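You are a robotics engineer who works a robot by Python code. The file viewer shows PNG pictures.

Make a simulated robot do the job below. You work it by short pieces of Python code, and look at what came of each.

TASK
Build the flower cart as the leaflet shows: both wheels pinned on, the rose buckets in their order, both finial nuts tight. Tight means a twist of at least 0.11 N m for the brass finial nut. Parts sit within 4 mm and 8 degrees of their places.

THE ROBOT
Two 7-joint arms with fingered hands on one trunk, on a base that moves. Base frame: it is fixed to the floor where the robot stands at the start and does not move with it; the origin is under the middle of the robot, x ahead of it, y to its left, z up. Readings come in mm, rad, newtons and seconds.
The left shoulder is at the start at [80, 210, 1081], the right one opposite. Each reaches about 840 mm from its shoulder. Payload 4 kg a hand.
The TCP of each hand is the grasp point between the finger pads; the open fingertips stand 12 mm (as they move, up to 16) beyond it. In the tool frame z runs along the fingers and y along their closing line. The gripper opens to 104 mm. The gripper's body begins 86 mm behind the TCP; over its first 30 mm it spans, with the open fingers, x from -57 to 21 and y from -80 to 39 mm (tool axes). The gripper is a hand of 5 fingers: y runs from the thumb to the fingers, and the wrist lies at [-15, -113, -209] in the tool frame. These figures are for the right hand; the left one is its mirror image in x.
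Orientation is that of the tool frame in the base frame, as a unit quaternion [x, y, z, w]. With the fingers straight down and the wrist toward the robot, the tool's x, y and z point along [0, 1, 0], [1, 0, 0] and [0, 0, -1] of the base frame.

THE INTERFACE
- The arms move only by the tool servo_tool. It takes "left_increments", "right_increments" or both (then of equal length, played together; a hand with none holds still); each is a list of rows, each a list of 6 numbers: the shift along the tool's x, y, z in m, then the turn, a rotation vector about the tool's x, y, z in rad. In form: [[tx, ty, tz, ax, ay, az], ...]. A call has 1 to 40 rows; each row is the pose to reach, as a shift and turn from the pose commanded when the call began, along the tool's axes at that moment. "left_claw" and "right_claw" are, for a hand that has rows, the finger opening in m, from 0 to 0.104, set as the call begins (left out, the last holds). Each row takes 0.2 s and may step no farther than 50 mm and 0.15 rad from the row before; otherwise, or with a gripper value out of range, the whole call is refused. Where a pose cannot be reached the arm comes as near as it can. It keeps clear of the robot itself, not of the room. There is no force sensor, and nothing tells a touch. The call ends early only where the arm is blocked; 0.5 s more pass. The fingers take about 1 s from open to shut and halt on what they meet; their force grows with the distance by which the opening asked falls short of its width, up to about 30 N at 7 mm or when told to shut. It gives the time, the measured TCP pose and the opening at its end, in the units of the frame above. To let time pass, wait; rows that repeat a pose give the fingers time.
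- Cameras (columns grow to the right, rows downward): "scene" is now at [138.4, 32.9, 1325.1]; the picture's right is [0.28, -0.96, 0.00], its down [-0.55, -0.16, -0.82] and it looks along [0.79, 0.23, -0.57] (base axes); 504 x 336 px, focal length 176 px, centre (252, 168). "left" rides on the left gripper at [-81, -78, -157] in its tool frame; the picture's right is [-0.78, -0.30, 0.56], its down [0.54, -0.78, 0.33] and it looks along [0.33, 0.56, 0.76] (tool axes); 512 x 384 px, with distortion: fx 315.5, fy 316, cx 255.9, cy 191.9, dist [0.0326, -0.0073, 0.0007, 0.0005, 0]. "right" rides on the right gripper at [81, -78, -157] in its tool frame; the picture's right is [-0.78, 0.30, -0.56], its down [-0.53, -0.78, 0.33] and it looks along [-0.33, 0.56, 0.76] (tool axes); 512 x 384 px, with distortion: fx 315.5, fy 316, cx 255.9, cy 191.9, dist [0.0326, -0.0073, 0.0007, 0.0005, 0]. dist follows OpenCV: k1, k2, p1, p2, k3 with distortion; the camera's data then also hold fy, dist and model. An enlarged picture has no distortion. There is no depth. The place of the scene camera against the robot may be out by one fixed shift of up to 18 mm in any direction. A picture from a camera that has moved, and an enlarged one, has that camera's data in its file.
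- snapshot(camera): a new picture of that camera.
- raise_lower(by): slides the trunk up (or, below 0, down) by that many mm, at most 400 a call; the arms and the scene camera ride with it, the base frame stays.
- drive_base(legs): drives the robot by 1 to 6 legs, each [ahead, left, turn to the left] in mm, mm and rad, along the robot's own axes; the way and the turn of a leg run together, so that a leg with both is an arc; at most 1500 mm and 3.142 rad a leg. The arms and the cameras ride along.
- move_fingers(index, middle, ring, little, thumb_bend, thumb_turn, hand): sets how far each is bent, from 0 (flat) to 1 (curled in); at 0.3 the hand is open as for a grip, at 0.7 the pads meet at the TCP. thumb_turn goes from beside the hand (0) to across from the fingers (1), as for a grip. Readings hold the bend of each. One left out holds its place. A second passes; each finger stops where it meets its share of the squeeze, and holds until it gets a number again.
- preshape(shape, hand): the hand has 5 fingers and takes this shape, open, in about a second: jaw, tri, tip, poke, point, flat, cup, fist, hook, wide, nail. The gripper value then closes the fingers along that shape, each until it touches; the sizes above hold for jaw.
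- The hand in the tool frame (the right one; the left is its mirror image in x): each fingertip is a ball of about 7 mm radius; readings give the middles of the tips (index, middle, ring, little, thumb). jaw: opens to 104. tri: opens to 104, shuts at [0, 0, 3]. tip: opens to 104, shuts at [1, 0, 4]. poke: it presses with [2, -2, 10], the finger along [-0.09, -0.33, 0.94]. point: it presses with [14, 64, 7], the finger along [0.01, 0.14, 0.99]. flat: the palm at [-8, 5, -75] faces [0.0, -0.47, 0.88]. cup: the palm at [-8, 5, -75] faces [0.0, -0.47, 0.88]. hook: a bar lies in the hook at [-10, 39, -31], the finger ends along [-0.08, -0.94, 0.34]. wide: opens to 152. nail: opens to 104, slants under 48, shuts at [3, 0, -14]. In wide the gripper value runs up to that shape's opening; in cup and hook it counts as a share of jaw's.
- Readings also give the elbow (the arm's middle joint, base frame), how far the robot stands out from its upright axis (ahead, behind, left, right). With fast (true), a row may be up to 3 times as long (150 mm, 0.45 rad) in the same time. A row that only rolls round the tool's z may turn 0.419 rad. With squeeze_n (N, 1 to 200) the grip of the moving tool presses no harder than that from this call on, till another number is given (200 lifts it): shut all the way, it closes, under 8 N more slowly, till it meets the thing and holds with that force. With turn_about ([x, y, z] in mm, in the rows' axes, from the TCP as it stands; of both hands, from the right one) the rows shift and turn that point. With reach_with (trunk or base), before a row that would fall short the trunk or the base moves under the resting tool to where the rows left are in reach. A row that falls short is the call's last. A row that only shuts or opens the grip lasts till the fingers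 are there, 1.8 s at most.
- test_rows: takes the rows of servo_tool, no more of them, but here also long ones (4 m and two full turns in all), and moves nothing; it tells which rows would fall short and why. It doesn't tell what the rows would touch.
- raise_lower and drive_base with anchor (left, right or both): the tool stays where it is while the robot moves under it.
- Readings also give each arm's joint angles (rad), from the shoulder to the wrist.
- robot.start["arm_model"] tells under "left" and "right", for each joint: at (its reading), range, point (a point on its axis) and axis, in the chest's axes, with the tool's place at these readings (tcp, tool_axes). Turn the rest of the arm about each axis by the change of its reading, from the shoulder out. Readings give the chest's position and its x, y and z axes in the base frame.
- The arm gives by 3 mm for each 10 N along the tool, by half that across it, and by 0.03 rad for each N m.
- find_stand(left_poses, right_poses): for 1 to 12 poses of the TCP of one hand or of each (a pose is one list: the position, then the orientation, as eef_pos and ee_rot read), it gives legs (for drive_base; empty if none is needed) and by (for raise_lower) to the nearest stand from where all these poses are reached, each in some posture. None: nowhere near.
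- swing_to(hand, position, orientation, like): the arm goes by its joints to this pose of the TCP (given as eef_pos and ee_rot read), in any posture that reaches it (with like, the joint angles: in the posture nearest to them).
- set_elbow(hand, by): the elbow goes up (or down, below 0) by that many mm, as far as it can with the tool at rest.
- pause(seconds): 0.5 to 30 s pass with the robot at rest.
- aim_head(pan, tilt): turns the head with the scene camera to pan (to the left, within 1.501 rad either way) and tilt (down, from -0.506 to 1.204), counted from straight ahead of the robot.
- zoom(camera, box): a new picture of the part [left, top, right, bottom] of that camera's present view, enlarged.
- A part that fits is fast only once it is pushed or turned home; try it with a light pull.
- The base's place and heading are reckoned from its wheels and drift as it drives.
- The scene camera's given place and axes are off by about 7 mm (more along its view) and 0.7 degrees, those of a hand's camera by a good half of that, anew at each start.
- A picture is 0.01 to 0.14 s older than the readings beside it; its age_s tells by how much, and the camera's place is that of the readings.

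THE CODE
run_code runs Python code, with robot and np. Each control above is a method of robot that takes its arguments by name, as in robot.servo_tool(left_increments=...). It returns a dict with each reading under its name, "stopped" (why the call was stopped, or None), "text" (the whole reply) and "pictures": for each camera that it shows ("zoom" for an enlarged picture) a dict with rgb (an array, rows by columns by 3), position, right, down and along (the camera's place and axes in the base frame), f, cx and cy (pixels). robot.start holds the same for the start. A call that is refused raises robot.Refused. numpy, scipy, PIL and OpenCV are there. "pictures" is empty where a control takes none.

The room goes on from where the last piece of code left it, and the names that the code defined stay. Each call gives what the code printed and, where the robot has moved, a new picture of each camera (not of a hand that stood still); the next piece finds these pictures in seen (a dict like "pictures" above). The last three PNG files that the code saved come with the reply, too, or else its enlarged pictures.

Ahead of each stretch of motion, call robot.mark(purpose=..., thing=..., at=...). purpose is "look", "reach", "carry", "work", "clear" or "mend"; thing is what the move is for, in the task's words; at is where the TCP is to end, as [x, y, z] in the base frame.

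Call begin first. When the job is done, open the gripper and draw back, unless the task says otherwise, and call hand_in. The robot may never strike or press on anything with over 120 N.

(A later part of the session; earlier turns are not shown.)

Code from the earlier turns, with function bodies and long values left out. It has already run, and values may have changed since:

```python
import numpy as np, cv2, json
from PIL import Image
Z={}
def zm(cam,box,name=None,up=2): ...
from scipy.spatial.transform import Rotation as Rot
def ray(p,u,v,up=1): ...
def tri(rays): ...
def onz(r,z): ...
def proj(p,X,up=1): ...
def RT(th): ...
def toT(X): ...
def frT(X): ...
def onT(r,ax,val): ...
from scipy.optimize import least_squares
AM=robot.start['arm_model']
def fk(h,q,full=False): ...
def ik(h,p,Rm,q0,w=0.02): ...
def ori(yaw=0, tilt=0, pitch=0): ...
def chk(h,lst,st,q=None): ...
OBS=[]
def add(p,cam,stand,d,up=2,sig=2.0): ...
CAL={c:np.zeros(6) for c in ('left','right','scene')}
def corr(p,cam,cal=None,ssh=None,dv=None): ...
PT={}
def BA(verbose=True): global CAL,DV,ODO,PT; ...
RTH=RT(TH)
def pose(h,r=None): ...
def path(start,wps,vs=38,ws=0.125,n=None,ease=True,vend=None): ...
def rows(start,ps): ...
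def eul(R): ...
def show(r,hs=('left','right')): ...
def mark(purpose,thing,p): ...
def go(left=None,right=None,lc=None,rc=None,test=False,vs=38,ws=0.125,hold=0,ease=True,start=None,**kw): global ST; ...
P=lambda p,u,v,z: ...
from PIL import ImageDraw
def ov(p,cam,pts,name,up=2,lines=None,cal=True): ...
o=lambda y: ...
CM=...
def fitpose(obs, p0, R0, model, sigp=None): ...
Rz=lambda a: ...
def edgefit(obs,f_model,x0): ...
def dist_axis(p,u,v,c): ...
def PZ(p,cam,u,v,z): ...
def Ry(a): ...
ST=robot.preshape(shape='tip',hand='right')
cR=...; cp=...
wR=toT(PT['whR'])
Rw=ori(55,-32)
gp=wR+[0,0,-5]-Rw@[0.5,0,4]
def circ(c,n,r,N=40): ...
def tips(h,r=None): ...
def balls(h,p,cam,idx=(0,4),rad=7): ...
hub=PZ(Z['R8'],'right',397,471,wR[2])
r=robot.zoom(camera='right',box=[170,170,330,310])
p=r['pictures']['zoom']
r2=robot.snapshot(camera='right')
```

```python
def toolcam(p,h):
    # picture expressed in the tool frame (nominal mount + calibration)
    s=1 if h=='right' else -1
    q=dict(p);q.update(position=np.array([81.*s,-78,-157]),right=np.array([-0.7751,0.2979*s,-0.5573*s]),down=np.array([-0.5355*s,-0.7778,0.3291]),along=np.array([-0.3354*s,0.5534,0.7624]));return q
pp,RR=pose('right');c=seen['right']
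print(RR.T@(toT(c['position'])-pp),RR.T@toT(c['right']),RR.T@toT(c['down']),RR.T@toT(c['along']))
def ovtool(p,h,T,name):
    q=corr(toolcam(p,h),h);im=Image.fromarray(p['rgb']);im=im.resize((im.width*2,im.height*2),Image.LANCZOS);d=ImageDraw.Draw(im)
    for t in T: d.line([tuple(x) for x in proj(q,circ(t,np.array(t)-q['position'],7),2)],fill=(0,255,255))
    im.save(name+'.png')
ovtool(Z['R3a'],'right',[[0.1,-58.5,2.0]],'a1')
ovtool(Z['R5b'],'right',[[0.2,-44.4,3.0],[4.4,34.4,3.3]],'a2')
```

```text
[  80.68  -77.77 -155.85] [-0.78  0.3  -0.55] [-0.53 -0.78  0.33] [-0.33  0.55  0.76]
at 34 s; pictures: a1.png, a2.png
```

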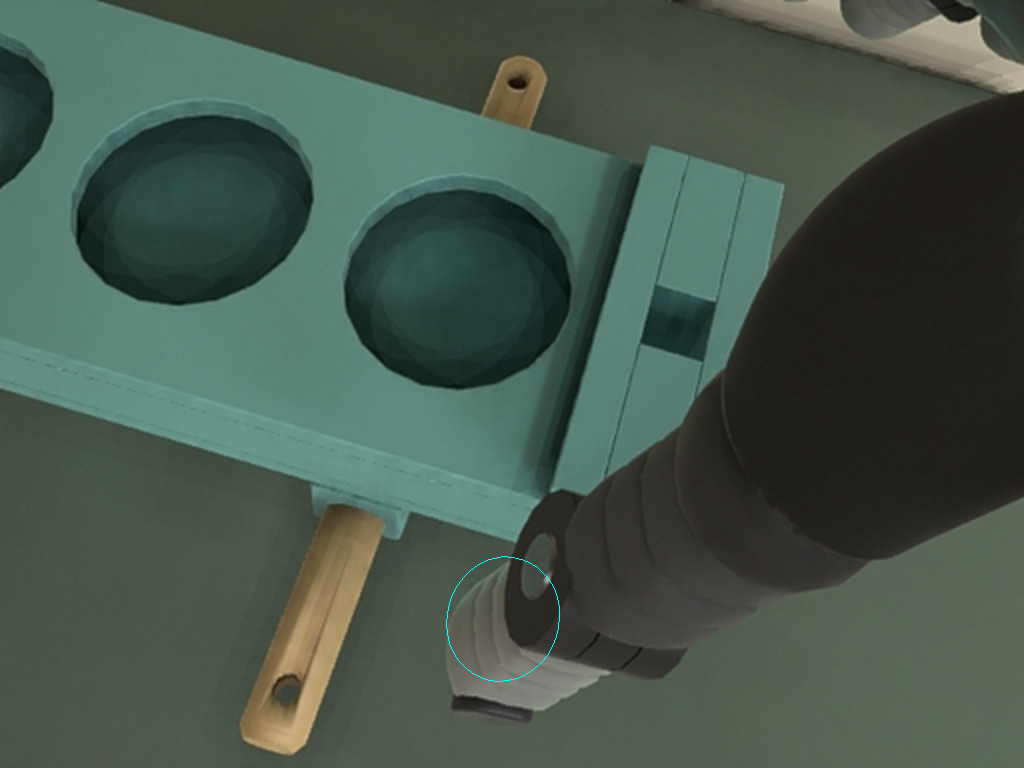

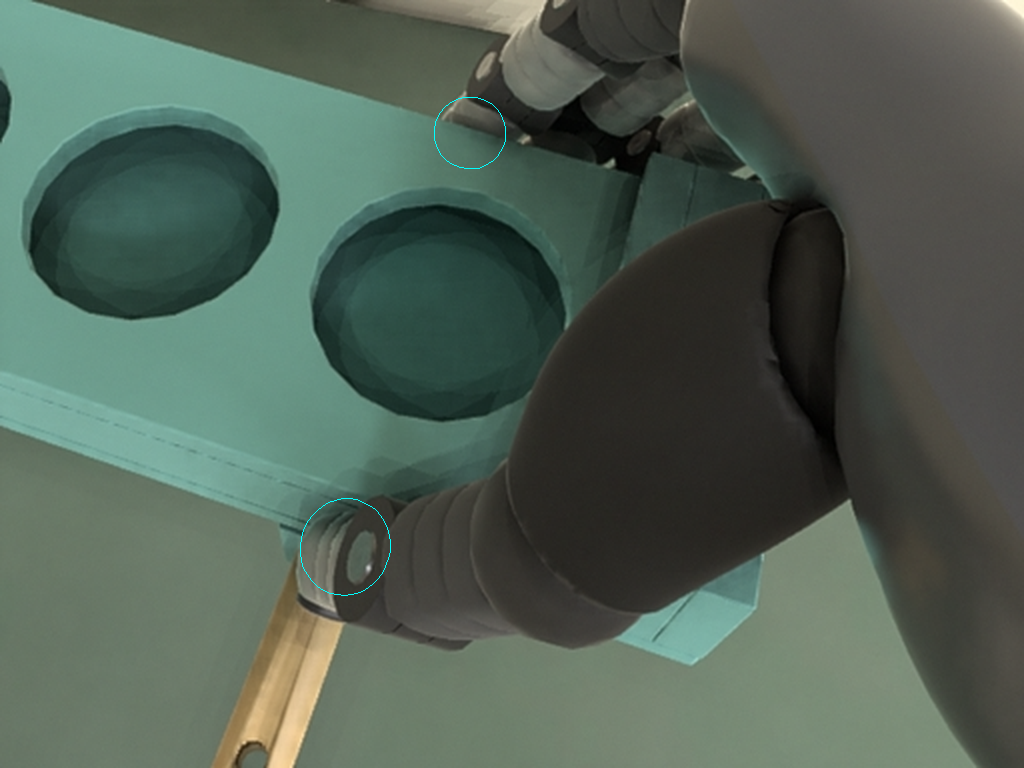

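```python
MOUNT={'left':[],'right':[]}
def logmount(h,c=None):
    pp,RR=pose(h);c=seen[h] if c is None else c
    MOUNT[h].append(np.r_[RR.T@(toT(c['position'])-pp),RR.T@toT(c['right']),RR.T@toT(c['down']),RR.T@toT(c['along'])])
logmount('right')
gp=np.array([904,-292.6,833.8-5.3])-Rw@[0.6,-1.5,3]
go(right=[(gp,Rw)],vs=10)
Z['t1']=zm('right',[190,170,330,300],'a1')
```

```text
4 rows
right [ 905.1 -291.   830.9] [ 55.2 -32.   -0.5] w 40.0 q [ 0.01  1.01  1.36  1.32 -0.15 -1.6  -2.36] elb [675. -35. 996.]
  err [ 1.1 -0.3 -0.5] [-0.34  0.21 -0.09]
at 35 s; pictures: scene, right, a1.png
```

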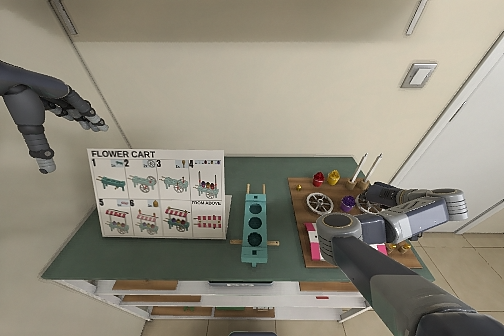

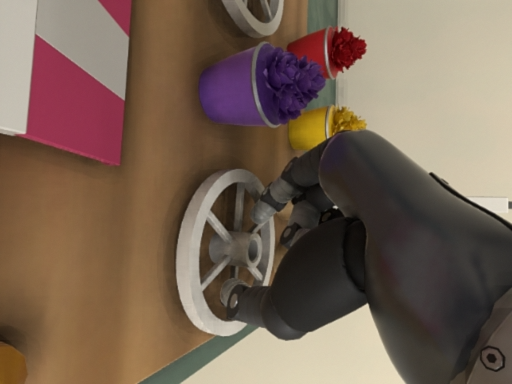

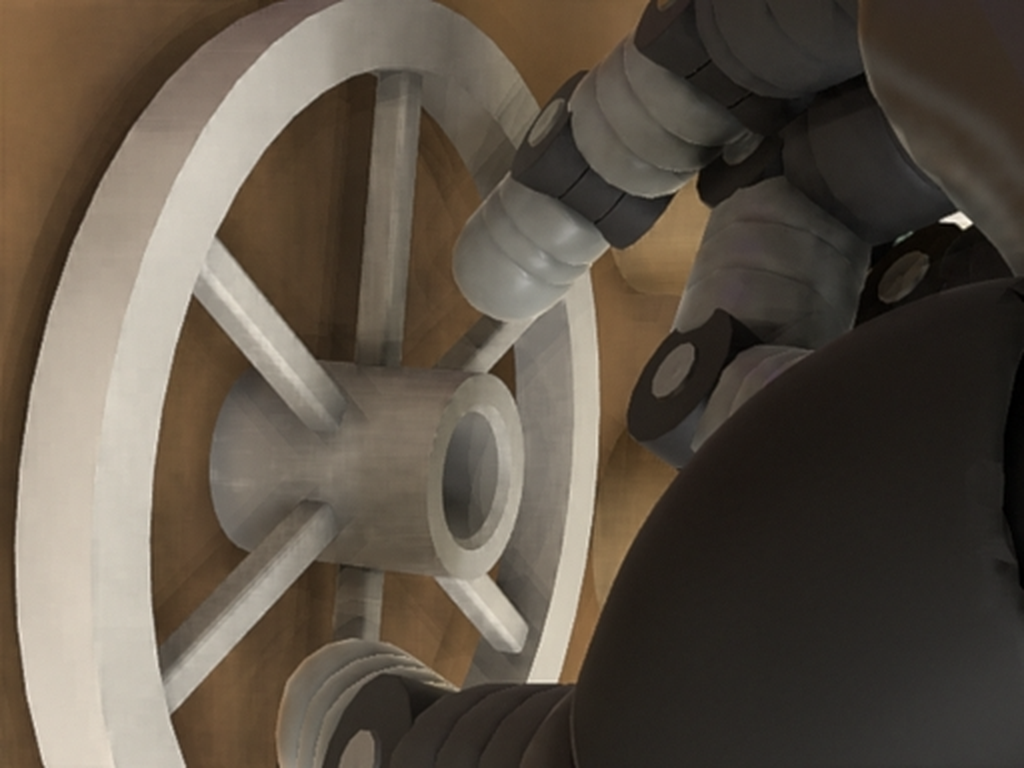

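```python
from scipy.ndimage import map_coordinates,gaussian_filter
logmount('right');print(np.array(MOUNT['right'])[:,:3],ST['right_fingertips'])
def prep(p,s=1.0):
    return np.stack([gaussian_filter(p['rgb'][...,i].astype(float),s) for i in range(3)],-1)
def edgefit(views,curves,x0,sig,ranges=(10,6,4,3),thr=3.0,verbose=True):
    # views: list of calibrated pictures in the frame of the curves; curves(x,q)->list of (N,3) polylines
    ims=[prep(q) for q in views];x=np.array(x0,float);x0=x.copy();sig=np.array(sig,float)
    for rg in ranges:
        M=[]
        for q,im in zip(views,ims):
            for ci,C in enumerate(curves(x,q)):
                uv=proj(q,C);t=np.gradient(uv,axis=0);t/=np.linalg.norm(t,axis=1)[:,None]+1e-9;n=np.c_[-t[:,1],t[:,0]]
                s=np.arange(-rg-1,rg+1.01,0.25);P=uv[:,None,:]+s[None,:,None]*n[:,None,:]
                ok=(uv[:,0]>3)&(uv[:,0]<im.shape[1]-4)&(uv[:,1]>3)&(uv[:,1]<im.shape[0]-4)
                if 'mask' in q: ok&=q['mask'][np.clip(uv[:,1].astype(int),0,im.shape[0]-1),np.clip(uv[:,0].astype(int),0,im.shape[1]-1)]
                v=np.stack([map_coordinates(im[...,k],[P[...,1],P[...,0]],order=1,mode='nearest') for k in range(3)],-1)
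                g=np.linalg.norm(np.gradient(v,0.25,axis=1),axis=2)/np.sqrt(3);gw=g*np.exp(-0.5*(s/rg)**2)[None]
                j=gw[:,4:-4].argmax(1)+4;i=np.arange(len(j));ok&=(g[i,j]>thr)&(j>4)&(j<len(s)-5)
                M.append((q,ci,ok,P[i,j],n))
        def f(x):
            res=[];cache={}
            for q,ci,ok,e,n in M:
                if id(q) not in cache: cache[id(q)]=curves(x,q)
                res.append((((proj(q,cache[id(q)][ci])-e)*n).sum(1))[ok]/0.7)
            return np.r_[np.concatenate(res),(x-x0)/sig*2]
        s_=least_squares(f,x,x_scale=sig,loss='cauchy',f_scale=max(1.0,rg/4));x=s_.x
    r=s_.fun[:-len(x)]*0.7
    if verbose: print('edges',len(r),'inliers',(np.abs(r)<1).sum(),'med',np.median(np.abs(r)).round(2))
    return x
def drawq(q,lines,name,pts={},up=2):
    im=Image.fromarray(q['rgb']);im=im.resize((im.width*up,im.height*up),Image.LANCZOS);d=ImageDraw.Draw(im)
    for Ln in lines: d.line([tuple(x) for x in proj(q,np.asarray(Ln),up)],fill=(0,255,255))
    for n,X in pts.items():
        u,v=proj(q,X,up);d.line([u-6,v,u+6,v],fill=(255,0,0));d.line([u,v-6,u,v+6],fill=(255,0,0));d.text((u+6,v+4),n,fill=(255,255,0))
    im.save(name+'.png')
def inT(p,cam):
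    q=corr(p,cam)
    for k in ('position','right','down','along'): q[k]=toT(q[k])
    return q
def inTool(p,h): return corr(toolcam(p,h),h)
def arc(c,a,r,q,side,N=40,half=85):
    # half of a circle: side=+1 toward the camera, -1 away
    v=q['position']-c;v=v-a*(v@a);v/=np.linalg.norm(v);w=np.cross(a,v);t=np.radians(np.linspace(-half,half,N))
    return c+r*(np.outer(np.cos(t),v*side)+np.outer(np.sin(t),w))
WD=dict(hub=10.5,bore=7.3,R=49.5,Ri=41.5,d1=9.,d2=17.,L=26.)
def wheelcurves(c,a,q,W=WD):
    return [circ(c,a,W['hub'],40),circ(c+a*W['d1'],a,W['R'],120),circ(c+a*W['d1'],a,W['Ri'],100),arc(c+a*W['d2'],a,W['R'],q,1,60,75),arc(c+a*W['d2'],a,W['Ri'],q,-1,40,60),arc(c+a*W['L'],a,W['hub'],q,1,20,70)]
def axis_from(a0,x):
    a0=np.array(a0,float);b=np.cross(a0,[0.13,0.99,0.07]);b/=np.linalg.norm(b);c=np.cross(a0,b);a=a0+x[0]*b+x[1]*c;return a/np.linalg.norm(a)
def fitwheel(views,c0,a0,sa=0.05,sp=5,dims=False,ranges=(12,7,4,3)):
    ks=list(WD)
    def W(x): return {k:WD[k]+x[5+i] for i,k in enumerate(ks)}
    cv=lambda x,q:wheelcurves(x[:3],axis_from(a0,x[3:5]),q,W(x))
    x=edgefit(views,cv,np.r_[c0,0,0,np.zeros(len(ks))],np.r_[[sp]*3,sa,sa,[(1.0 if dims and k!='R' else .01) for k in ks]],ranges)
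    if dims: print({k:round(float(v),2) for k,v in W(x).items()})
    return x[:3],axis_from(a0,x[3:5]),W(x)
pp,RR=pose('right')
q=inTool(Z['t1'],'right')
c,a,W=fitwheel([q],RR.T@(np.array([904.3,-292.6,833.8])-pp),RR.T@[0,0,-1],sa=0.02,dims=True)
print('tool',c,a,'world',pp+RR@c,RR@a,'grip pt',c+5*a)
drawq(q,wheelcurves(c,a,q,W),'a1')
for k in ('R7a','R8'):
    q=inT(Z[k],'right');print(k,fitwheel([q],wR,[0,0,-1.],sa=0.02,dims=True)[:2])
```

```text
[[  80.68  -77.77 -155.85]
 [  81.34  -78.73 -157.22]] [[0.2, 26.9, 4.2], [-9.3, -3.9, -46.4], [-25.1, -6.9, -55.5], [-37.4, -7.7, -62.5], [0.6, -27.4, 2.5]]
edges 237 inliers 217 med 0.2
{'hub': 10.48, 'bore': 7.3, 'R': 49.5, 'Ri': 41.83, 'd1': 9.0, 'd2': 17.02, 'L': 25.97}
tool [-2.89 -2.47 -1.85] [0.53 0.   0.85] world [ 904.87 -293.86  834.02] [-0. -0. -1.] grip pt [-0.24 -2.44  2.39]
edges 363 inliers 354 med 0.02
{'hub': 10.52, 'bore': 7.3, 'R': 49.5, 'Ri': 41.81, 'd1': 9.0, 'd2': 17.0, 'L': 25.93}
R7a (array([ 902.97, -291.11,  833.68]), array([-0.,  0., -1.]))
edges 253 inliers 238 med 0.06
{'hub': 10.47, 'bore': 7.3, 'R': 49.5, 'Ri': 41.87, 'd1': 8.98, 'd2': 16.97, 'L': 26.01}
R8 (array([ 904.29, -292.92,  833.96]), array([-0.,  0., -1.]))
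at 35 s; pictures: a1.png
```

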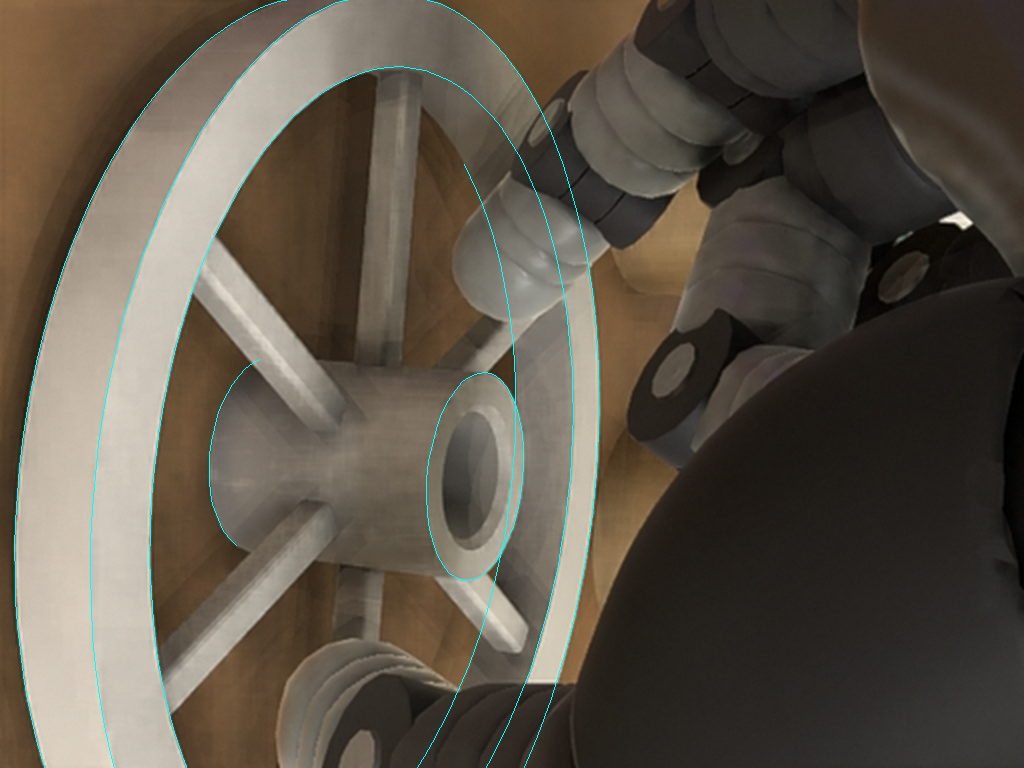

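```python
WD['Ri']=41.85
def grip(h,w,sq=None,n=1):
    global ST
    kw={h+'_increments':[[0]*6]*n,h+'_claw':w/1000}
    if sq: kw['squeeze_n']=sq
    ST=robot.servo_tool(**kw);print(h,'w',ST[h+'_grip_width'],'tips',np.array(ST[h+'_fingertips'])[[0,1,4]].tolist(),ST['stopped'] or '')
grip('right',0,18)
mark('carry','wheel',[880,-270,900])
g=pose('right')
go(right=[(g[0]+[0,0,20],g[1],10),(g[0]+[-8,5,60],g[1],20)])
print(ST['right_fingertips']);logmount('right')
Z['t1']=zm('right',[160,160,330,345])
q=inTool(Z['t1'],'right');c,a,W=fitwheel([q],c+[0,2,0],a,sa=0.1,ranges=(20,12,7,4,3));print(c,a,c+5*a,pose('right')[1]@a)
drawq(q,wheelcurves(c,a,q,W),'a1')
```

```text
right w 15.3 tips [[4.6, 11.5, 3.1], [-9.5, -3.6, -48.7], [-0.3, -16.5, 2.0]] 
6 rows
right [ 894.8 -285.3  890.9] [ 55.2 -32.1  -0.6] w 13.7 q [-0.01  1.11  1.31  1.44 -0.23 -1.74 -2.31] elb [ 688.  -34. 1022.]
  err [-3.   0.8 -3.2] [-0.07  0.33 -0.06]
[[0.9, 12.0, 4.0], [-7.5, -2.1, -58.3], [-25.3, -5.7, -65.3], [-36.4, -5.0, -71.3], [1.7, -17.2, 2.9]]
edges 313 inliers 282 med 0.24
[-2.41 -4.3  -1.9 ] [0.52 0.03 0.85] [ 0.18 -4.14  2.38] [ 0.03  0.01 -1.  ]
at 38 s; pictures: scene, right, a1.png
```

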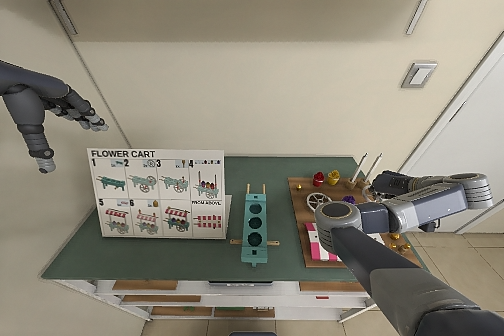

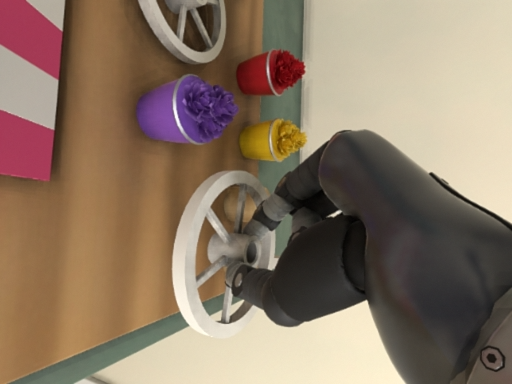

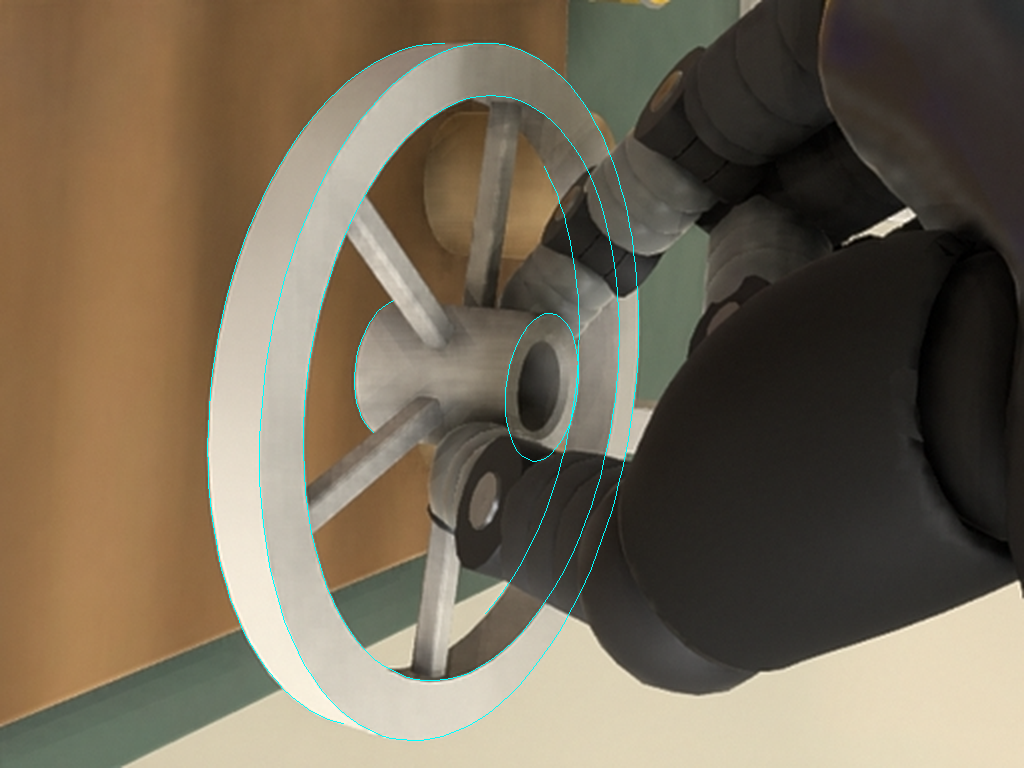

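```python
WHC,WHA=c.copy(),a.copy()
RWp=Ry(-20)@ori(0,58)
RLg=ori(-91,40)
wr=[([862,-225,945],ori(45,-18)),([795,-110,950],Ry(-8)@ori(15,25)),([748,-12,912],RWp)]
wl=[([680,330,1080],ori(-45,20)),([662,165,945],ori(-88,38)),([668,155,912],RLg)]
go(left=wl,right=wr,test=True)
ST=robot.preshape(shape='tip',hand='left');print(ST['left_fingertips'])
mark('carry','wheel',[748,-12,912])
go(left=wl,right=wr,vs=36,ws=0.11,lc=104)
```

```text
16 rows: left hand would fall short: row 11, 12, 13, 14, 15, 16 (row 11: the arm would meet the robot's body; short by 25.0 mm and 0.105 rad; another posture of the arm reaches the last pose; with reach_with the robot looks for a place from which the rows are in reach)
left fingertips at the last pose, as now bent (base frame): [[571.0, 350.0, 906.0], [584.0, 354.0, 917.0], [594.0, 357.0, 931.0], [592.0, 359.0, 955.0], [530.0, 459.0, 911.0]]
right fingertips at the last pose, as now bent (base frame): [[702.0, 292.0, 915.0], [705.0, 231.0, 934.0], [712.0, 217.0, 923.0], [719.0, 208.0, 917.0], [678.0, 281.0, 906.0]]
[[-1.3, 58.7, 3.9], [8.4, -2.9, -45.7], [25.5, -7.3, -52.3], [37.9, -9.0, -57.2], [-0.5, -58.7, 2.6]]
18 rows
left [ 667.   264.1 1034.5] [-62.5  27.3   0.4] w 103.9 q [ 0.97  1.65 -1.06  2.52  1.36 -1.39  0.34] elb [ 568.  623. 1168.]
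right [791.4 -99.7 951.8] [18.3 26.7 10.2] w 13.0 q [-0.28  1.7   1.85  1.9  -0.93 -1.9  -1.68] elb [ 702.   50. 1202.]
  err [ -1.  109.1 122.5] [-3.27 12.36 28.2 ]
  err [ 43.4 -87.7  39.8] [-31.06   7.     5.57]
at 43 s; pictures: scene, right, left
```

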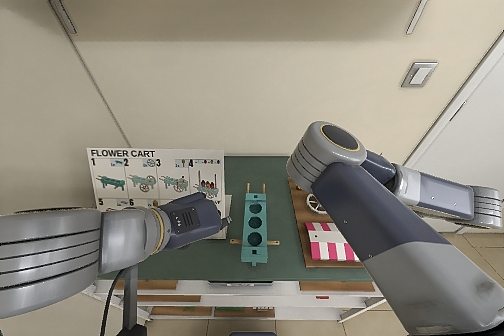

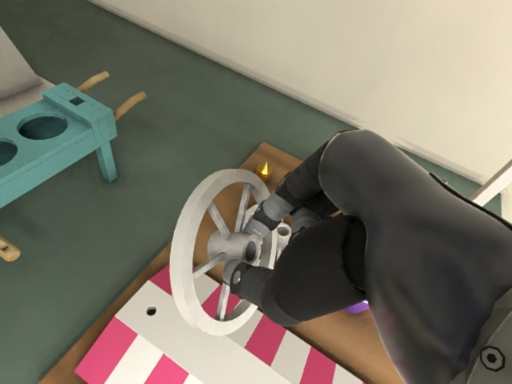

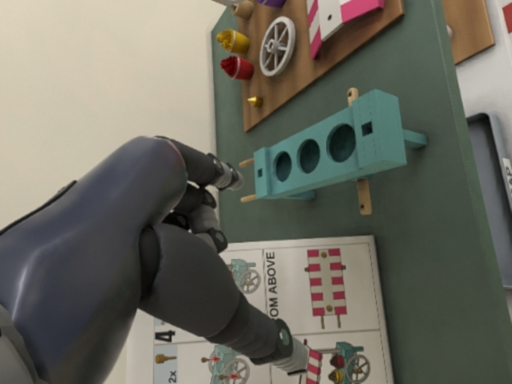

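```python
print(ST['text'][:400]);logmount('left');logmount('right')
Z['L9a']=zm('left',[190,0,410,150],'a1');Z['L9b']=zm('left',[230,80,440,230],'a2');Z['R9']=zm('right',[0,60,220,270],'a3');Z['R9b']=zm('right',[60,130,300,384])
for tl in (20,30,40):
    go(left=[([675,190,965],ori(-82,min(tl,25))),([675,156,912],ori(-91,tl)),([682,154,876],ori(-91,tl)),([700,154,916],ori(-91,tl+10))],test=True)
go(right=[([748,-12,912],RWp),([752,60,872],RWp),([752,90,872],RWp)],test=True)
```

```text
t: 42.6
left_eef_pos: [509.5, 505.0, 1034.5]
left_ee_rot: [0.878, 0.415, 0.215, -0.098]
left_grip_width: 103.9
left_shape: tip
left_bend: [0.3, 0.93, 0.95, 0.96, 0.3, 0.97]
left_fingertips: [[0.3, 58.1, 1.7], [9.1, -3.8, -46.5], [26.0, -6.8, -55.3], [36.1, -8.0, -62.3], [-0.3, -59.8, 2.5]]
left_joint angles: [0.97, 1.649, -1.056, 2.52, 1.361, -1.391, 0.34]
left_elbow: [277.2, 796.3, 1168.0]
left h
9 rows: every row is in reach
left fingertips at the last pose, as now bent (base frame): [[608.0, 363.0, 914.0], [569.0, 414.0, 961.0], [577.0, 421.0, 976.0], [582.0, 424.0, 988.0], [563.0, 472.0, 914.0]]
9 rows: every row is in reach
left fingertips at the last pose, as now bent (base frame): [[608.0, 363.0, 914.0], [562.0, 411.0, 958.0], [567.0, 417.0, 974.0], [570.0, 419.0, 987.0], [563.0, 472.0, 914.0]]
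10 rows: every row is in reach
left fingertips at the last pose, as now bent (base frame): [[608.0, 363.0, 915.0], [555.0, 409.0, 953.0], [558.0, 413.0, 970.0], [559.0, 415.0, 983.0], [563.0, 473.0, 915.0]]
10 rows: right hand would fall short: row 7, 8, 9 (row 7: joint 3, 6 at its end (1 is at the shoulder); short by 13.0 mm and 0.017 rad; another posture of the arm reaches the last pose; with reach_with the robot looks for a place from which the rows are in reach)
right fingertips at the last pose, as now bent (base frame): [[664.0, 388.0, 873.0], [666.0, 326.0, 892.0], [673.0, 313.0, 881.0], [680.0, 303.0, 874.0], [638.0, 377.0, 865.0]]
at 43 s; pictures: scene, a1.png, a2.png, a3.png
```

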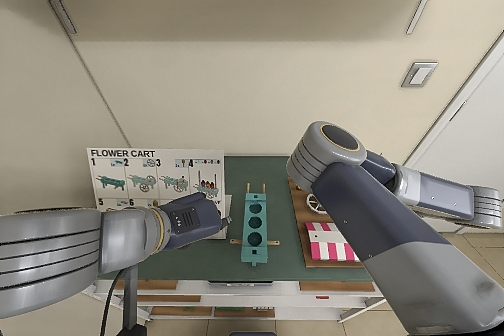

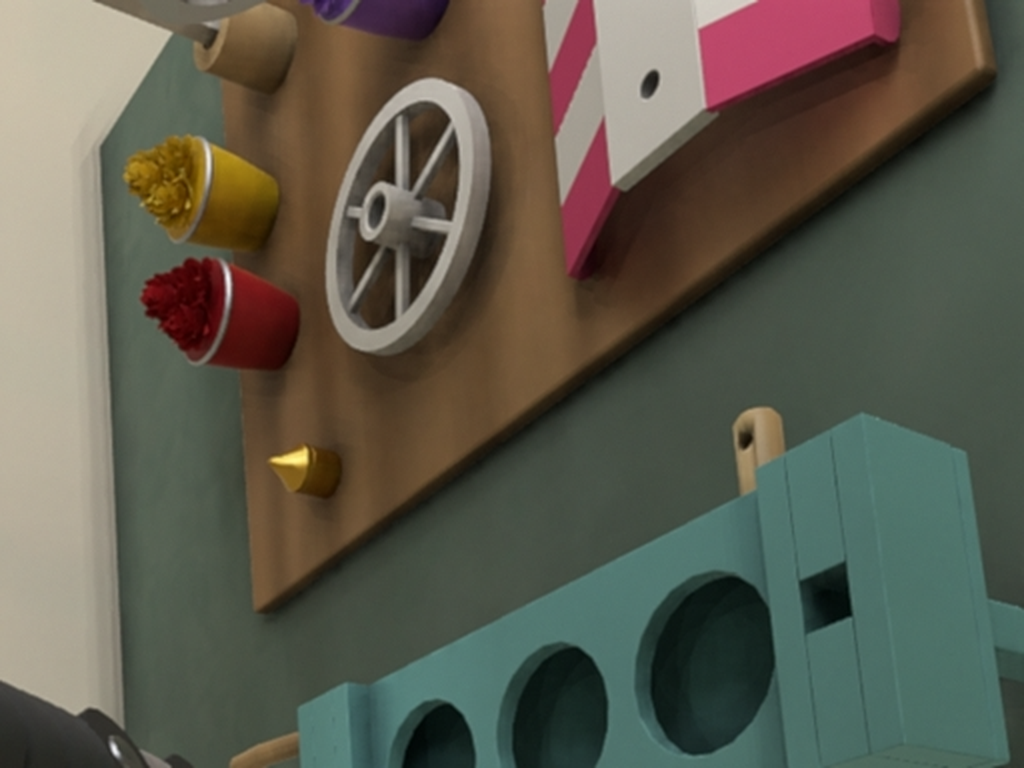

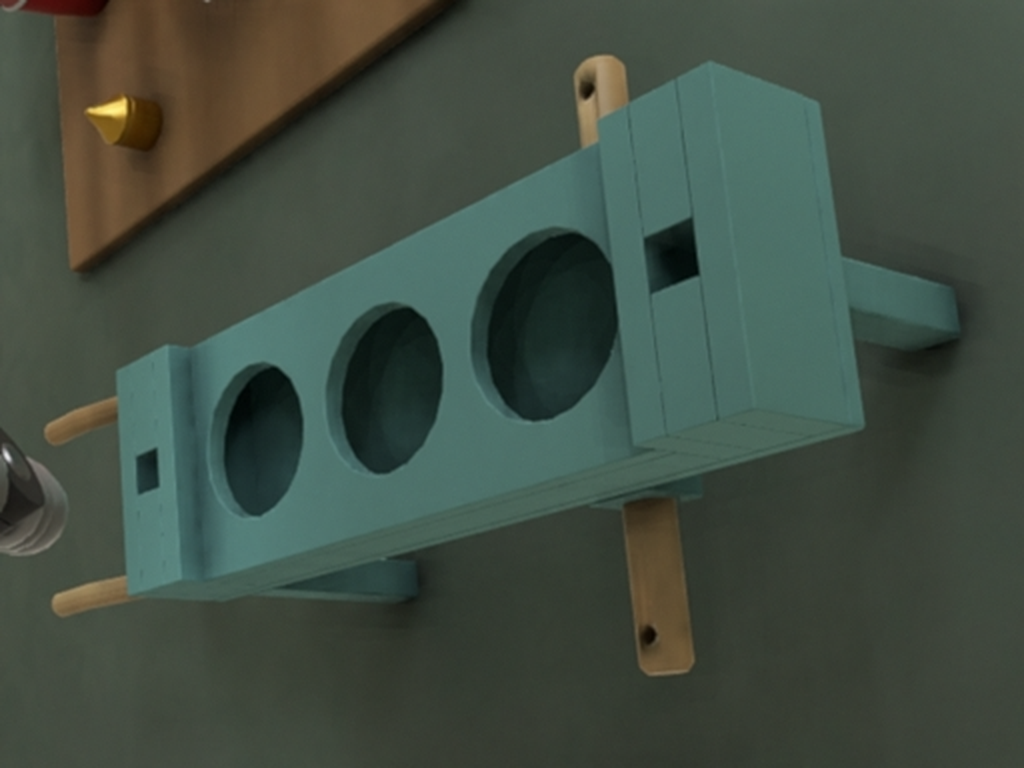

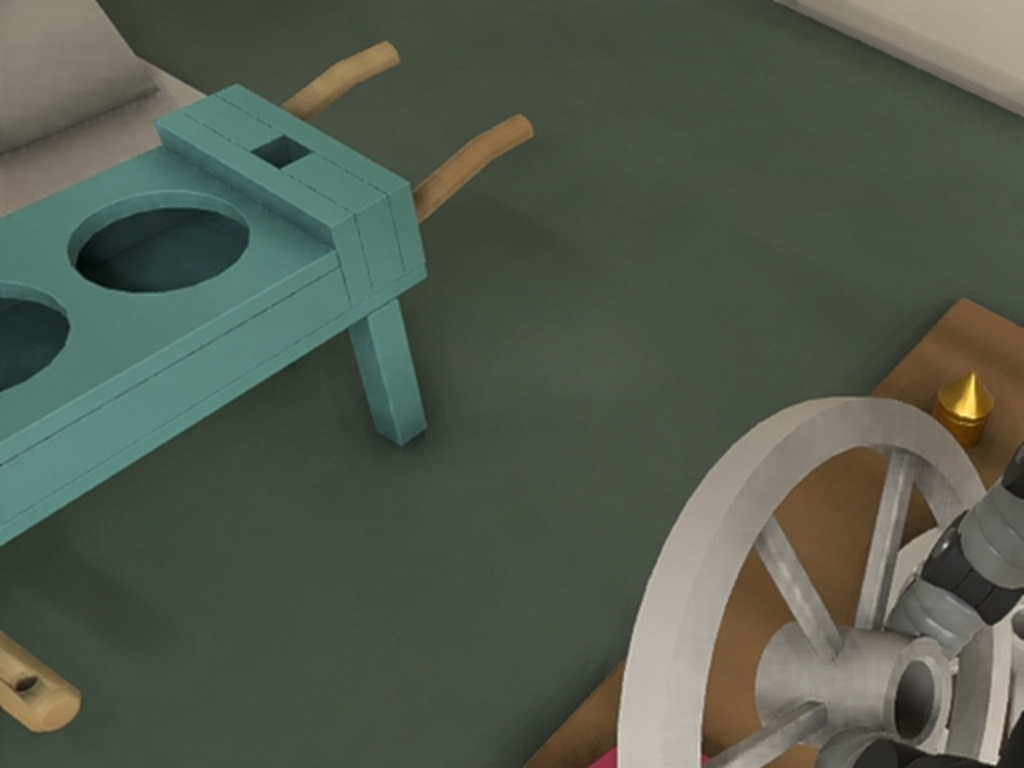

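```python
add(Z['L9a'],'left',1,dict(aHL=(650,84),whL=(376,211),nutL=(269,461),tFL=(253,607),tNL=(977,69),rLF=(610,184),rLN=(708,109)))
oL=dict(sF=(671,255),sB=(148,470),FR=(709,62),FL=(598,122),FRn=(752,409),FLn=(633,446),BL=(116,371),BR=(166,345),BLn=(128,594),BRn=(182,578),hF=(587,89),hN=(649,635))
oR=dict(sB=(281,152),BLn=(236,84),BRn=(156,120),BL=(411,186),BR=(332,228),hF=(25,683))
oS=dict(sF=(441,453),FL=(585,399),FLn=(301,390),FR=(588,517),FRn=(294,508),hN=(200,322),hF=(691,340))
add(Z['L9b'],'left',1,{'c1'+k:v for k,v in oL.items()});add(Z['R9'],'right',1,{'c1'+k:v for k,v in oR.items()});add(Z['S7'],'scene',1,{'c1'+k:v for k,v in oS.items()})
add(Z['R9'],'right',1,dict(nutL=(972,371),tFL=(964,297)));add(Z['R8'],'right',1,dict(whR=(397,471)))
import inspect
def BA(verbose=True,sv=(0.6,0.002)):
    global CAL,PT,DV,ODO
    cnt={}
    for o in OBS: cnt.setdefault(o['n'],set()).add(o['key'])
    names=[n for n in cnt if len(cnt[n])>1]; ob=[o for o in OBS if o['n'] in names]
    keys=sorted({o['key'] for o in ob})
    X0=np.array([PT[n] if n in PT else tri([ray(corr(o['p'],o['cam']),*o['uv'],o['up']) for o in ob if o['n']==n])[0] for n in names])
    cams=['left','right','scene']
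    x0=np.r_[np.concatenate([CAL[c] for c in cams]),ODO,np.concatenate([DV.get(k,np.zeros(6)) for k in keys]),X0.ravel()]
    sg=np.r_[[2.5,2.5,3.5,.005,.005,.005]*2,[8,8,9,.008,.008,.008],[6,6,.02],np.concatenate([[sv[0]]*3+[sv[1]]*3 for k in keys])]
    groups={}
    for o in ob: groups.setdefault(id(o['p']),[]).append(o)
    G=[(g[0],np.array([names.index(o['n']) for o in g]),np.array([o['uv'] for o in g]),np.array([o['sig']*.7 for o in g]),keys.index(g[0]['key'])) for g in groups.values()]
    order=[o for g in groups.values() for o in g]
    def f(x):
        cal={c:x[6*i:6*i+6] for i,c in enumerate(cams)};od=x[18:21];dv=x[21:21+6*len(keys)].reshape(-1,6);X=x[21+6*len(keys):].reshape(-1,3)
        res=[]
        for o,idx,uv,s,ki in G:
            P=X[idx]
            if o['stand']==0: P=(P-[250,270,0])@RT(od[2]).T+[250+od[0],270+od[1],0]
            res.append(((proj(corr(o['p'],o['cam'],cal,None,dv[ki]),P,o['up'])-uv)/s[:,None]).ravel())
        return np.r_[np.concatenate(res),x[:len(sg)]/sg]
    s=least_squares(f,x0,x_scale=np.r_[sg,np.ones(X0.size)],loss='soft_l1',f_scale=2.0,max_nfev=12)
    x=s.x;CAL={c:x[6*i:6*i+6].copy() for i,c in enumerate(cams)};ODO=x[18:21]
    DV={k:v for k,v in zip(keys,x[21:21+6*len(keys)].reshape(-1,6))}
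    X=x[21+6*len(keys):].reshape(-1,3);PT.update({n:X[i] for i,n in enumerate(names)})
    sd=np.sqrt(np.diag(np.linalg.inv(s.jac.T@s.jac)))
    rr=s.fun[:2*len(order)].reshape(-1,2)
    print('rms',np.sqrt((rr**2).mean()).round(2),'bad',[(o['n'],o['cam'],r.round(1).tolist()) for o,r in zip(order,rr) if np.abs(r).max()>2.5])
    for i,c in enumerate(cams): print(c,CAL[c][:3].round(1),np.degrees(CAL[c][3:]).round(2),'sd',sd[6*i:6*i+3].round(1),np.degrees(sd[6*i+3:6*i+6]).round(2))
    for i,n in enumerate(names):
        if verbose is True or n in verbose: print(n,toT(X[i]).round(1),sd[21+6*len(keys)+3*i:][:3].round(1))
BA(['c1'+k for k in CM]+['whL','whR','nutL','aHL','tFL'])
cp,cR=fitpose([(Z['L9b'],'left',oL),(Z['R9'],'right',oR),(Z['S7'],'scene',oS)],cp,cR,CM)
print({k:(cR.T@(toT(PT['c1'+k])-cp)).round(1).tolist() for k in CM})
def chest(r=None):
    r=ST if r is None else r
    return toT(r['chest position']),RTH.T@np.array(r['chest axes']).T
def sweep(h,p,Rm,q0,k=2,vals=None):
    c0,Rc=chest();lo,hi=np.array(AM[h]['range']).T;q=np.array(q0,float)
    for v in vals:
        def f(z):
            a,b=fk(h,np.insert(z,k,v));return np.r_[(c0+Rc@a-p)/100,Rot.from_matrix(Rc@b@Rm.T).as_rotvec()*2]
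        s=least_squares(f,np.delete(q,k));q=np.insert(s.x,k,v);P=fk(h,q,True)[2]
        print(q.round(2),'ok' if (q>lo).all() and (q<hi).all() and s.cost<1e-4 else '--','elb',(c0+Rc@P[3]).round())
print(chest()[0])
sweep('right',*pose('right'),ST['right_joint angles'],2,[1.85,1.6,1.3,1.0,.7,.4,.1])
print();sweep('right',np.array([748,-12,912]),RWp,ST['right_joint angles'],2,[1.85,1.6,1.3,1.0,.7,.4,.1,-.2])
```

```text
rms 0.6 bad [('nutR', 'scene', [-3.4, 0.1])]
left [ 1.7 -1.5 -4.4] [-0.15 -0.02  0.06] sd [1.3 1.1 1.5] [0.13 0.11 0.14]
right [ 2.2  0.9 -3.2] [-0.15  0.14  0.21] sd [0.8 0.8 1.3] [0.1  0.13 0.1 ]
scene [-4.2  6.3 10.9] [-0.25 -0.   -0.06] sd [1.4 1.5 1.6] [0.12 0.13 0.12]
aHL [758.5 -42.4 839.7] [1.  0.7 1.3]
nutL [987.6 -33.6 837.8] [1.  0.7 1.3]
whL [905.6 -99.2 833.6] [1.1 0.7 1.4]
tFL [1057.8    1.6  807.9] [1.3 0.9 1.5]
whR [ 903.  -290.9  834.5] [1.4 0.8 1.4]
c1sF [684.6 154.4 889.9] [1.2 0.7 1.9]
c1sB [870.9 150.6 895. ] [0.9 0.8 1.3]
c1FR [670.9 119.5 888.7] [1.2 0.7 1.8]
c1FL [698.9 118.9 888.6] [1.2 0.7 1.7]
c1FRn [672.  189.5 889.1] [1.3 0.7 2.1]
c1FLn [699.5 189.3 889.8] [1.3 0.7 2. ]
c1BL [884.8 115.3 894.6] [0.9 0.8 1.3]
c1BR [857.2 116.  894.2] [0.9 0.7 1.3]
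c1BLn [885.2 185.3 895.5] [0.9 0.9 1.4]
c1BRn [858.5 185.7 894.3] [0.9 0.8 1.4]
c1hF [732.6  85.9 849.7] [0.9 0.7 1.3]
c1hN [736.6 220.7 847.6] [1.6 0.9 2.4]
fit [778.5 152.8 891.7] ypr [-1.06 -1.68 -0.05] res px [ 0. -0. -1.  0.  1. -2. -0. -3.  3. -2.  2. -3. -0. -1.  0. -1. -1.  0. -2.  1. -2. -1. -2.  2.  0.  3.  0.  3. -3.  4. -3. -1. -2.  1.  4.  3. -1. -2. -2.
 -1. -1. -1. -2. -1. -3. -2. -4. -2. -0. -3.]
{'sF': [-93.9, -0.1, 0.9], 'sB': [92.4, -0.4, 0.6], 'FR': [-107.1, -35.3, 0.1], 'FL': [-79.1, -35.4, -0.8], 'FRn': [-107.3, 34.7, 0.6], 'FLn': [-79.7, 35.0, 0.4], 'BL': [107.0, -35.5, -0.3], 'BR': [79.4, -35.3, 0.2], 'BLn': [106.1, 34.5, 0.7], 'BRn': [79.3, 34.4, 0.3], 'hN': [-44.5, 67.1, -42.8], 'hF': [-45.9, -67.7, -40.7]}
[ 341.52  152.96 1156.3 ]
[-0.28  1.71  1.85  1.89 -0.93 -1.89 -1.68] ok elb [ 700.   47. 1203.]
[-0.33  1.37  1.6   1.89 -0.56 -2.12 -1.4 ] -- elb [ 692.   62. 1097.]
[-0.28  0.99  1.3   1.89 -0.02 -2.23 -0.95] -- elb [653.  34. 987.]
[-0.13  0.73  1.    1.89  0.38 -2.18 -0.61] -- elb [611. -12. 926.]
[ 0.07  0.59  0.7   1.89  0.63 -2.09 -0.42] -- elb [577. -53. 899.]
[ 0.3   0.52  0.4   1.89  0.79 -2.   -0.29] ok elb [551. -87. 886.]
[ 0.54  0.49  0.1   1.89  0.91 -1.91 -0.21] ok elb [ 529. -117.  882.]

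[-0.91  0.38  1.85  1.94  1.05 -1.86 -0.43] -- elb [477.  48. 880.]
[-0.92  0.04  1.6   1.91  1.3  -1.58 -0.27] -- elb [414. -35. 857.]
[-0.91 -0.37  1.3   1.94  1.58 -1.13 -0.24] -- elb [ 338. -137.  879.]
[-0.47 -0.2   1.    1.96  1.45 -1.3  -0.27] ok elb [353. -75. 864.]
[-0.1  -0.13  0.7   1.96  1.39 -1.39 -0.28] ok elb [367. -51. 861.]
[ 0.23 -0.11  0.4   1.96  1.37 -1.43 -0.29] ok elb [375. -39. 860.]
[ 0.55 -0.1   0.1   1.96  1.34 -1.46 -0.3 ] ok elb [381. -30. 860.]
[ 0.88 -0.1  -0.2   1.96  1.32 -1.49 -0.31] ok elb [387. -22. 860.]
at 43 s; pictures: none, as the robot has not moved
```

```python
def swivel(h,p,Rm,q0,steps,dirn=-1,pr=True):
    # follow the self-motion, lowering (dirn=-1) the elbow
    c0,Rc=chest();lo,hi=np.array(AM[h]['range']).T;q=np.array(q0,float)
    def e(q):
        a,b=fk(h,q);return np.r_[(c0+Rc@a-p)/300,Rot.from_matrix(Rc@b@Rm.T).as_rotvec()]
    J=lambda q:np.array([(e(q+1e-5*np.eye(7)[i])-e(q))/1e-5 for i in range(7)]).T
    for _ in range(60):
        d=-np.linalg.pinv(J(q))@e(q);q+=d*min(1,.1/np.abs(d).max())
    prev=None
    for k in range(steps):
        if pr and k%3==0: print(q.round(2),'ok' if (q>lo).all() and (q<hi).all() else '--','elb',(c0+Rc@fk(h,q,True)[2][3]).round())
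        n=np.linalg.svd(J(q))[2][-1]
        if prev is None:
            if (fk(h,q+1e-3*n,True)[2][3][2]-fk(h,q,True)[2][3][2])*dirn<0:n=-n
        elif n@prev<0:n=-n
        prev=n;q=q+0.15*n
        for _ in range(3): q-=np.linalg.pinv(J(q))@e(q)
    return q
swivel('right',np.array([775,-65,940]),Ry(-30)@ori(8,36),ST['right_joint angles'],30);print()
q0=np.array(ST['right_joint angles']);q1=np.array([0.23,-0.11,0.4,1.96,1.37,-1.43,-0.29]);c0,Rc=chest()
for t in np.linspace(0,1,7): print((c0+Rc@fk('right',q0+(q1-q0)*t)[0]).round())
```

```text
[-0.21  1.63  2.17  2.05 -0.6  -2.08 -2.02] -- elb [ 710.   25. 1186.]
[-0.32  1.44  2.04  2.05 -0.34 -2.18 -1.78] -- elb [ 698.   58. 1127.]
[-0.41  1.25  1.93  2.05 -0.06 -2.22 -1.52] -- elb [ 676.   77. 1068.]
[-0.48  1.05  1.83  2.05  0.22 -2.21 -1.26] -- elb [ 645.   84. 1012.]
[-0.53  0.84  1.73  2.05  0.5  -2.13 -1.02] -- elb [604.  76. 958.]
[-0.57  0.6   1.61  2.05  0.75 -1.99 -0.8 ] ok elb [553.  53. 909.]
[-0.54  0.35  1.44  2.05  0.95 -1.8  -0.63] ok elb [497.  13. 874.]
[-0.36  0.18  1.15  2.05  1.08 -1.65 -0.53] ok elb [459. -23. 860.]
[-0.08  0.12  0.83  2.05  1.12 -1.59 -0.5 ] ok elb [442. -41. 857.]
[ 0.23  0.09  0.5   2.05  1.15 -1.55 -0.48] ok elb [434. -50. 856.]

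[789. -98. 952.]
[ 804. -217.  943.]
[ 814. -285.  964.]
[ 830. -284.  977.]
[ 838. -221.  958.]
[ 810. -118.  923.]
[747. -12. 912.]
at 43 s; pictures: none, as the robot has not moved
```

```python
import io,contextlib
for P_,o_ in [((785,-70,940),(0,30,10)),((785,-60,935),(-10,35,15)),((790,-50,930),(-15,40,20)),((790,-40,925),(-20,45,25)),((800,-60,935),(-15,30,25))]:
    b=io.StringIO()
    with contextlib.redirect_stdout(b): swivel('right',np.array(P_),ori(*o_),ST['right_joint angles'],27)
    L_=b.getvalue().splitlines();print(P_,o_,''.join('+' if 'ok' in l else '-' for l in L_));print('  ',L_[0]);print('  ',L_[3])
print(eul(RWp))
```

```text
(785, -70, 940) (0, 30, 10) +++++++++
   [-0.46  1.76  1.97  2.14 -0.73 -1.67 -1.55] ok elb [ 674.   94. 1220.]
   [-0.61  1.01  1.56  2.14 -0.09 -1.99 -0.83] ok elb [616. 108. 997.]
(785, -60, 935) (-10, 35, 15) +++++++++
   [-0.51  1.8   2.17  2.26 -0.44 -1.57 -1.56] ok elb [ 665.  101. 1235.]
   [-0.84  1.03  1.81  2.26  0.05 -1.74 -0.74] ok elb [ 577.  152. 1005.]
(790, -50, 930) (-15, 40, 20) +++++++--
   [-0.51  1.81  2.39  2.3  -0.16 -1.54 -1.62] ok elb [ 665.   98. 1241.]
   [-1.02  1.1   2.03  2.3   0.22 -1.52 -0.75] ok elb [ 546.  184. 1027.]
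(790, -40, 925) (-20, 45, 25) -++++++--
   [-0.5   1.8   2.63  2.3   0.15 -1.56 -1.7 ] -- elb [ 668.   92. 1243.]
   [-1.16  1.22  2.26  2.3   0.44 -1.29 -0.86] ok elb [ 518.  213. 1066.]
(800, -60, 935) (-15, 30, 25) +++++++--
   [-0.67  1.82  2.34  2.32 -0.01 -1.37 -1.7 ] ok elb [ 636.  135. 1243.]
   [-1.16  1.07  1.99  2.31  0.18 -1.29 -0.79] ok elb [ 509.  195. 1019.]
[28.69 52.84 34.48]
at 43 s; pictures: none, as the robot has not moved
```

```python
mark('carry','wheel',[748,-12,912])
go(right=[([786,-72,942],ori(-3,30,11))],ws=0.12)
ST=robot.set_elbow(hand='right',by=-330);show(ST)
go(right=[([748,-12,912],RWp),([752,60,872],RWp),([752,90,872],RWp)],test=True)
```

```text
5 rows
right [785.5 -69.9 940.3] [-2.9 29.6 11.3] w 12.9 q [-0.48  1.79  2.02  2.19 -0.67 -1.61 -1.57] elb [ 671.   99. 1235.]
  err [-0.5  2.1 -1.7] [-0.45 -0.2  -0.06]
left [ 666.6  263.5 1034.7] [-62.5  27.4   0.3] w 103.9 q [ 0.97  1.64 -1.08  2.52  1.34 -1.39  0.34] elb [ 569.  620. 1173.]
right [785.9 -70.7 940.3] [-3.  29.6 10.9] w 12.0 q [-0.61  0.58  1.34  2.18  0.3  -1.87 -0.36] elb [540.  50. 907.]
10 rows: every row is in reach
right fingertips at the last pose, as now bent (base frame): [[662.0, 388.0, 878.0], [668.0, 325.0, 893.0], [674.0, 312.0, 883.0], [680.0, 303.0, 876.0], [644.0, 374.0, 863.0]]
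at 46 s; pictures: scene, right
```

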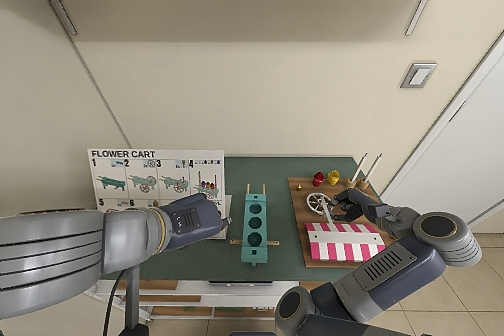

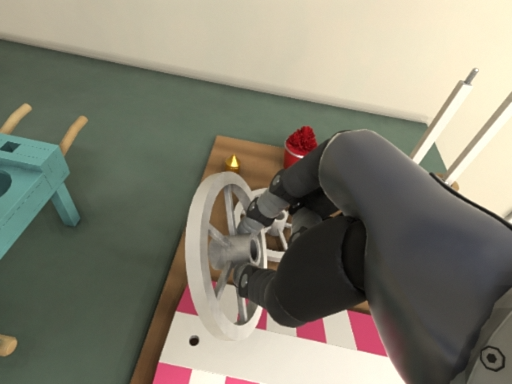

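```python
logmount('right')
def wheel_in_hand(h,c0,a0,name='a1',box=None,ranges=(25,15,8,4,3)):
    box=box or ([160,160,330,345] if h=='right' else [182,160,352,345])
    p=zm(h,box);q=inTool(p,h);best=None
    c,a,W=fitwheel([q],c0,a0,sa=0.2,ranges=ranges)
    print('tool c',c,'a',a,'tilt',np.degrees(np.arctan2(a[0],a[2])).round(1),'grip pt',c+5*a,'world axis',pose(h)[1]@a)
    drawq(q,wheelcurves(c,a,q,W),name);return c,a,p
print(ST['right_fingertips'])
a0=Rot.from_euler('y',8,degrees=True).apply(WHA)
c,a,_=wheel_in_hand('right',WHC+5*WHA-5*a0,a0)
```

```text
[[5.2, 10.9, 5.0], [-8.9, -1.6, -57.5], [-25.3, -5.7, -65.3], [-36.4, -5.0, -71.3], [-4.4, -15.5, 2.0]]
edges 179 inliers 80 med 1.15
tool c [-0.71 -4.02 -4.42] a [ 0.59 -0.07  0.8 ] tilt 36.6 grip pt [ 2.26 -4.39 -0.42] world axis [ 0.13  0.91 -0.4 ]
at 46 s; pictures: a1.png
```

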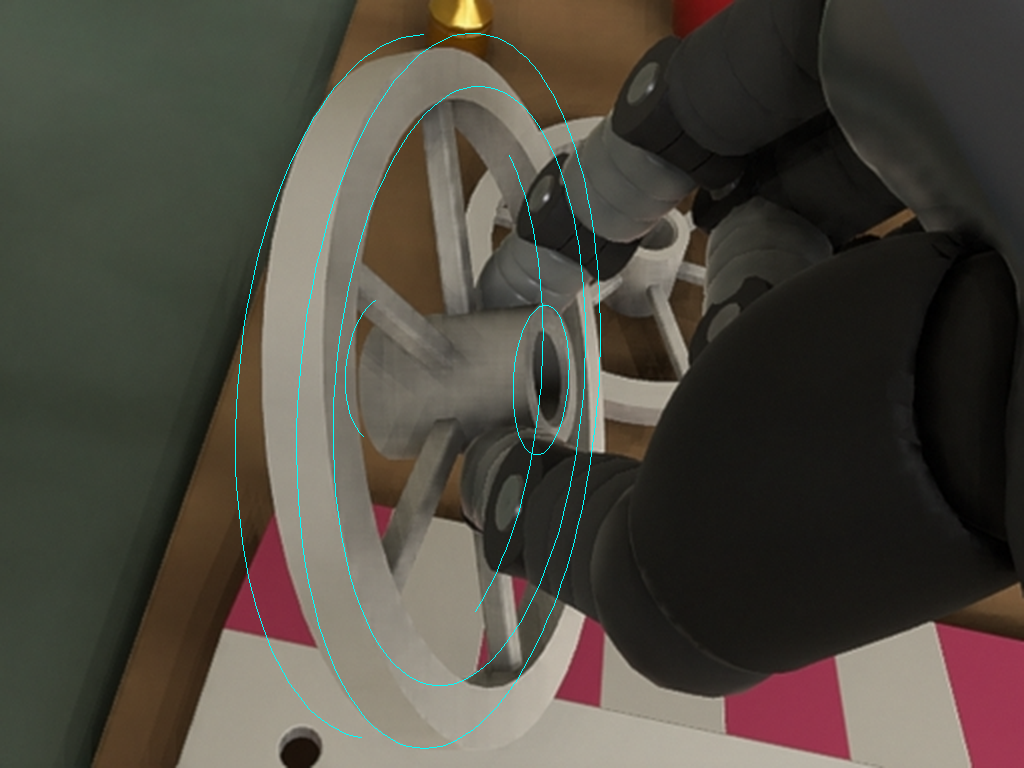

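```python
def edgescore(q,im,curves):
    tot=0
    for C in curves:
        uv=proj(q,C);t=np.gradient(uv,axis=0);t/=np.linalg.norm(t,axis=1)[:,None]+1e-9;n=np.c_[-t[:,1],t[:,0]]
        v=[np.stack([map_coordinates(im[...,k],[(uv+s*n)[:,1],(uv+s*n)[:,0]],order=1,mode='nearest') for k in range(3)],-1) for s in (-1,1)]
        tot+=np.minimum(np.linalg.norm(v[1]-v[0],axis=1),25).sum()
    return tot
def fitwheel_ms(q,c0,a0,spread=0.2):
    im=prep(q);best=None
    for dx,dy in [(0,0),(1,0),(-1,0),(0,1),(0,-1),(1,1),(-1,1),(1,-1),(-1,-1)]:
        a1=axis_from(a0,[dx*spread,dy*spread]);c1=c0+5*np.array(a0)-5*a1
        cv=lambda x,q:wheelcurves(x[:3],axis_from(a1,x[3:5]),q)
        x=edgefit([q],cv,np.r_[c1,0,0],[5,5,5,.2,.2],(25,14,7,3),verbose=False)
        s=edgescore(q,im,cv(x,q))
        if best is None or s>best[0]: best=(s,x[:3],axis_from(a1,x[3:5]))
    return fitwheel([q],best[1],best[2],sa=0.1,ranges=(5,3,3))
def wheel_in_hand(h,c0,a0,name='a1',box=None,spread=0.18):
    box=box or ([160,160,330,345] if h=='right' else [182,160,352,345])
    p=zm(h,box);q=inTool(p,h)
    c,a,W=fitwheel_ms(q,c0,a0,spread)
    print('tool c',c,'a',a,'tilt',np.degrees(np.arctan2(a[0],a[2])).round(1),'grip pt',c+5*a,'world axis',pose(h)[1]@a)
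    if name: drawq(q,wheelcurves(c,a,q,W),name)
    return c,a,p
c,a,_=wheel_in_hand('right',c,a)
```

```text
edges 302 inliers 265 med 0.23
tool c [-2.94 -1.54 -2.25] a [ 0.54 -0.2   0.82] tilt 33.6 grip pt [-0.23 -2.55  1.83] world axis [ 0.    0.89 -0.46]
at 46 s; pictures: a1.png
```

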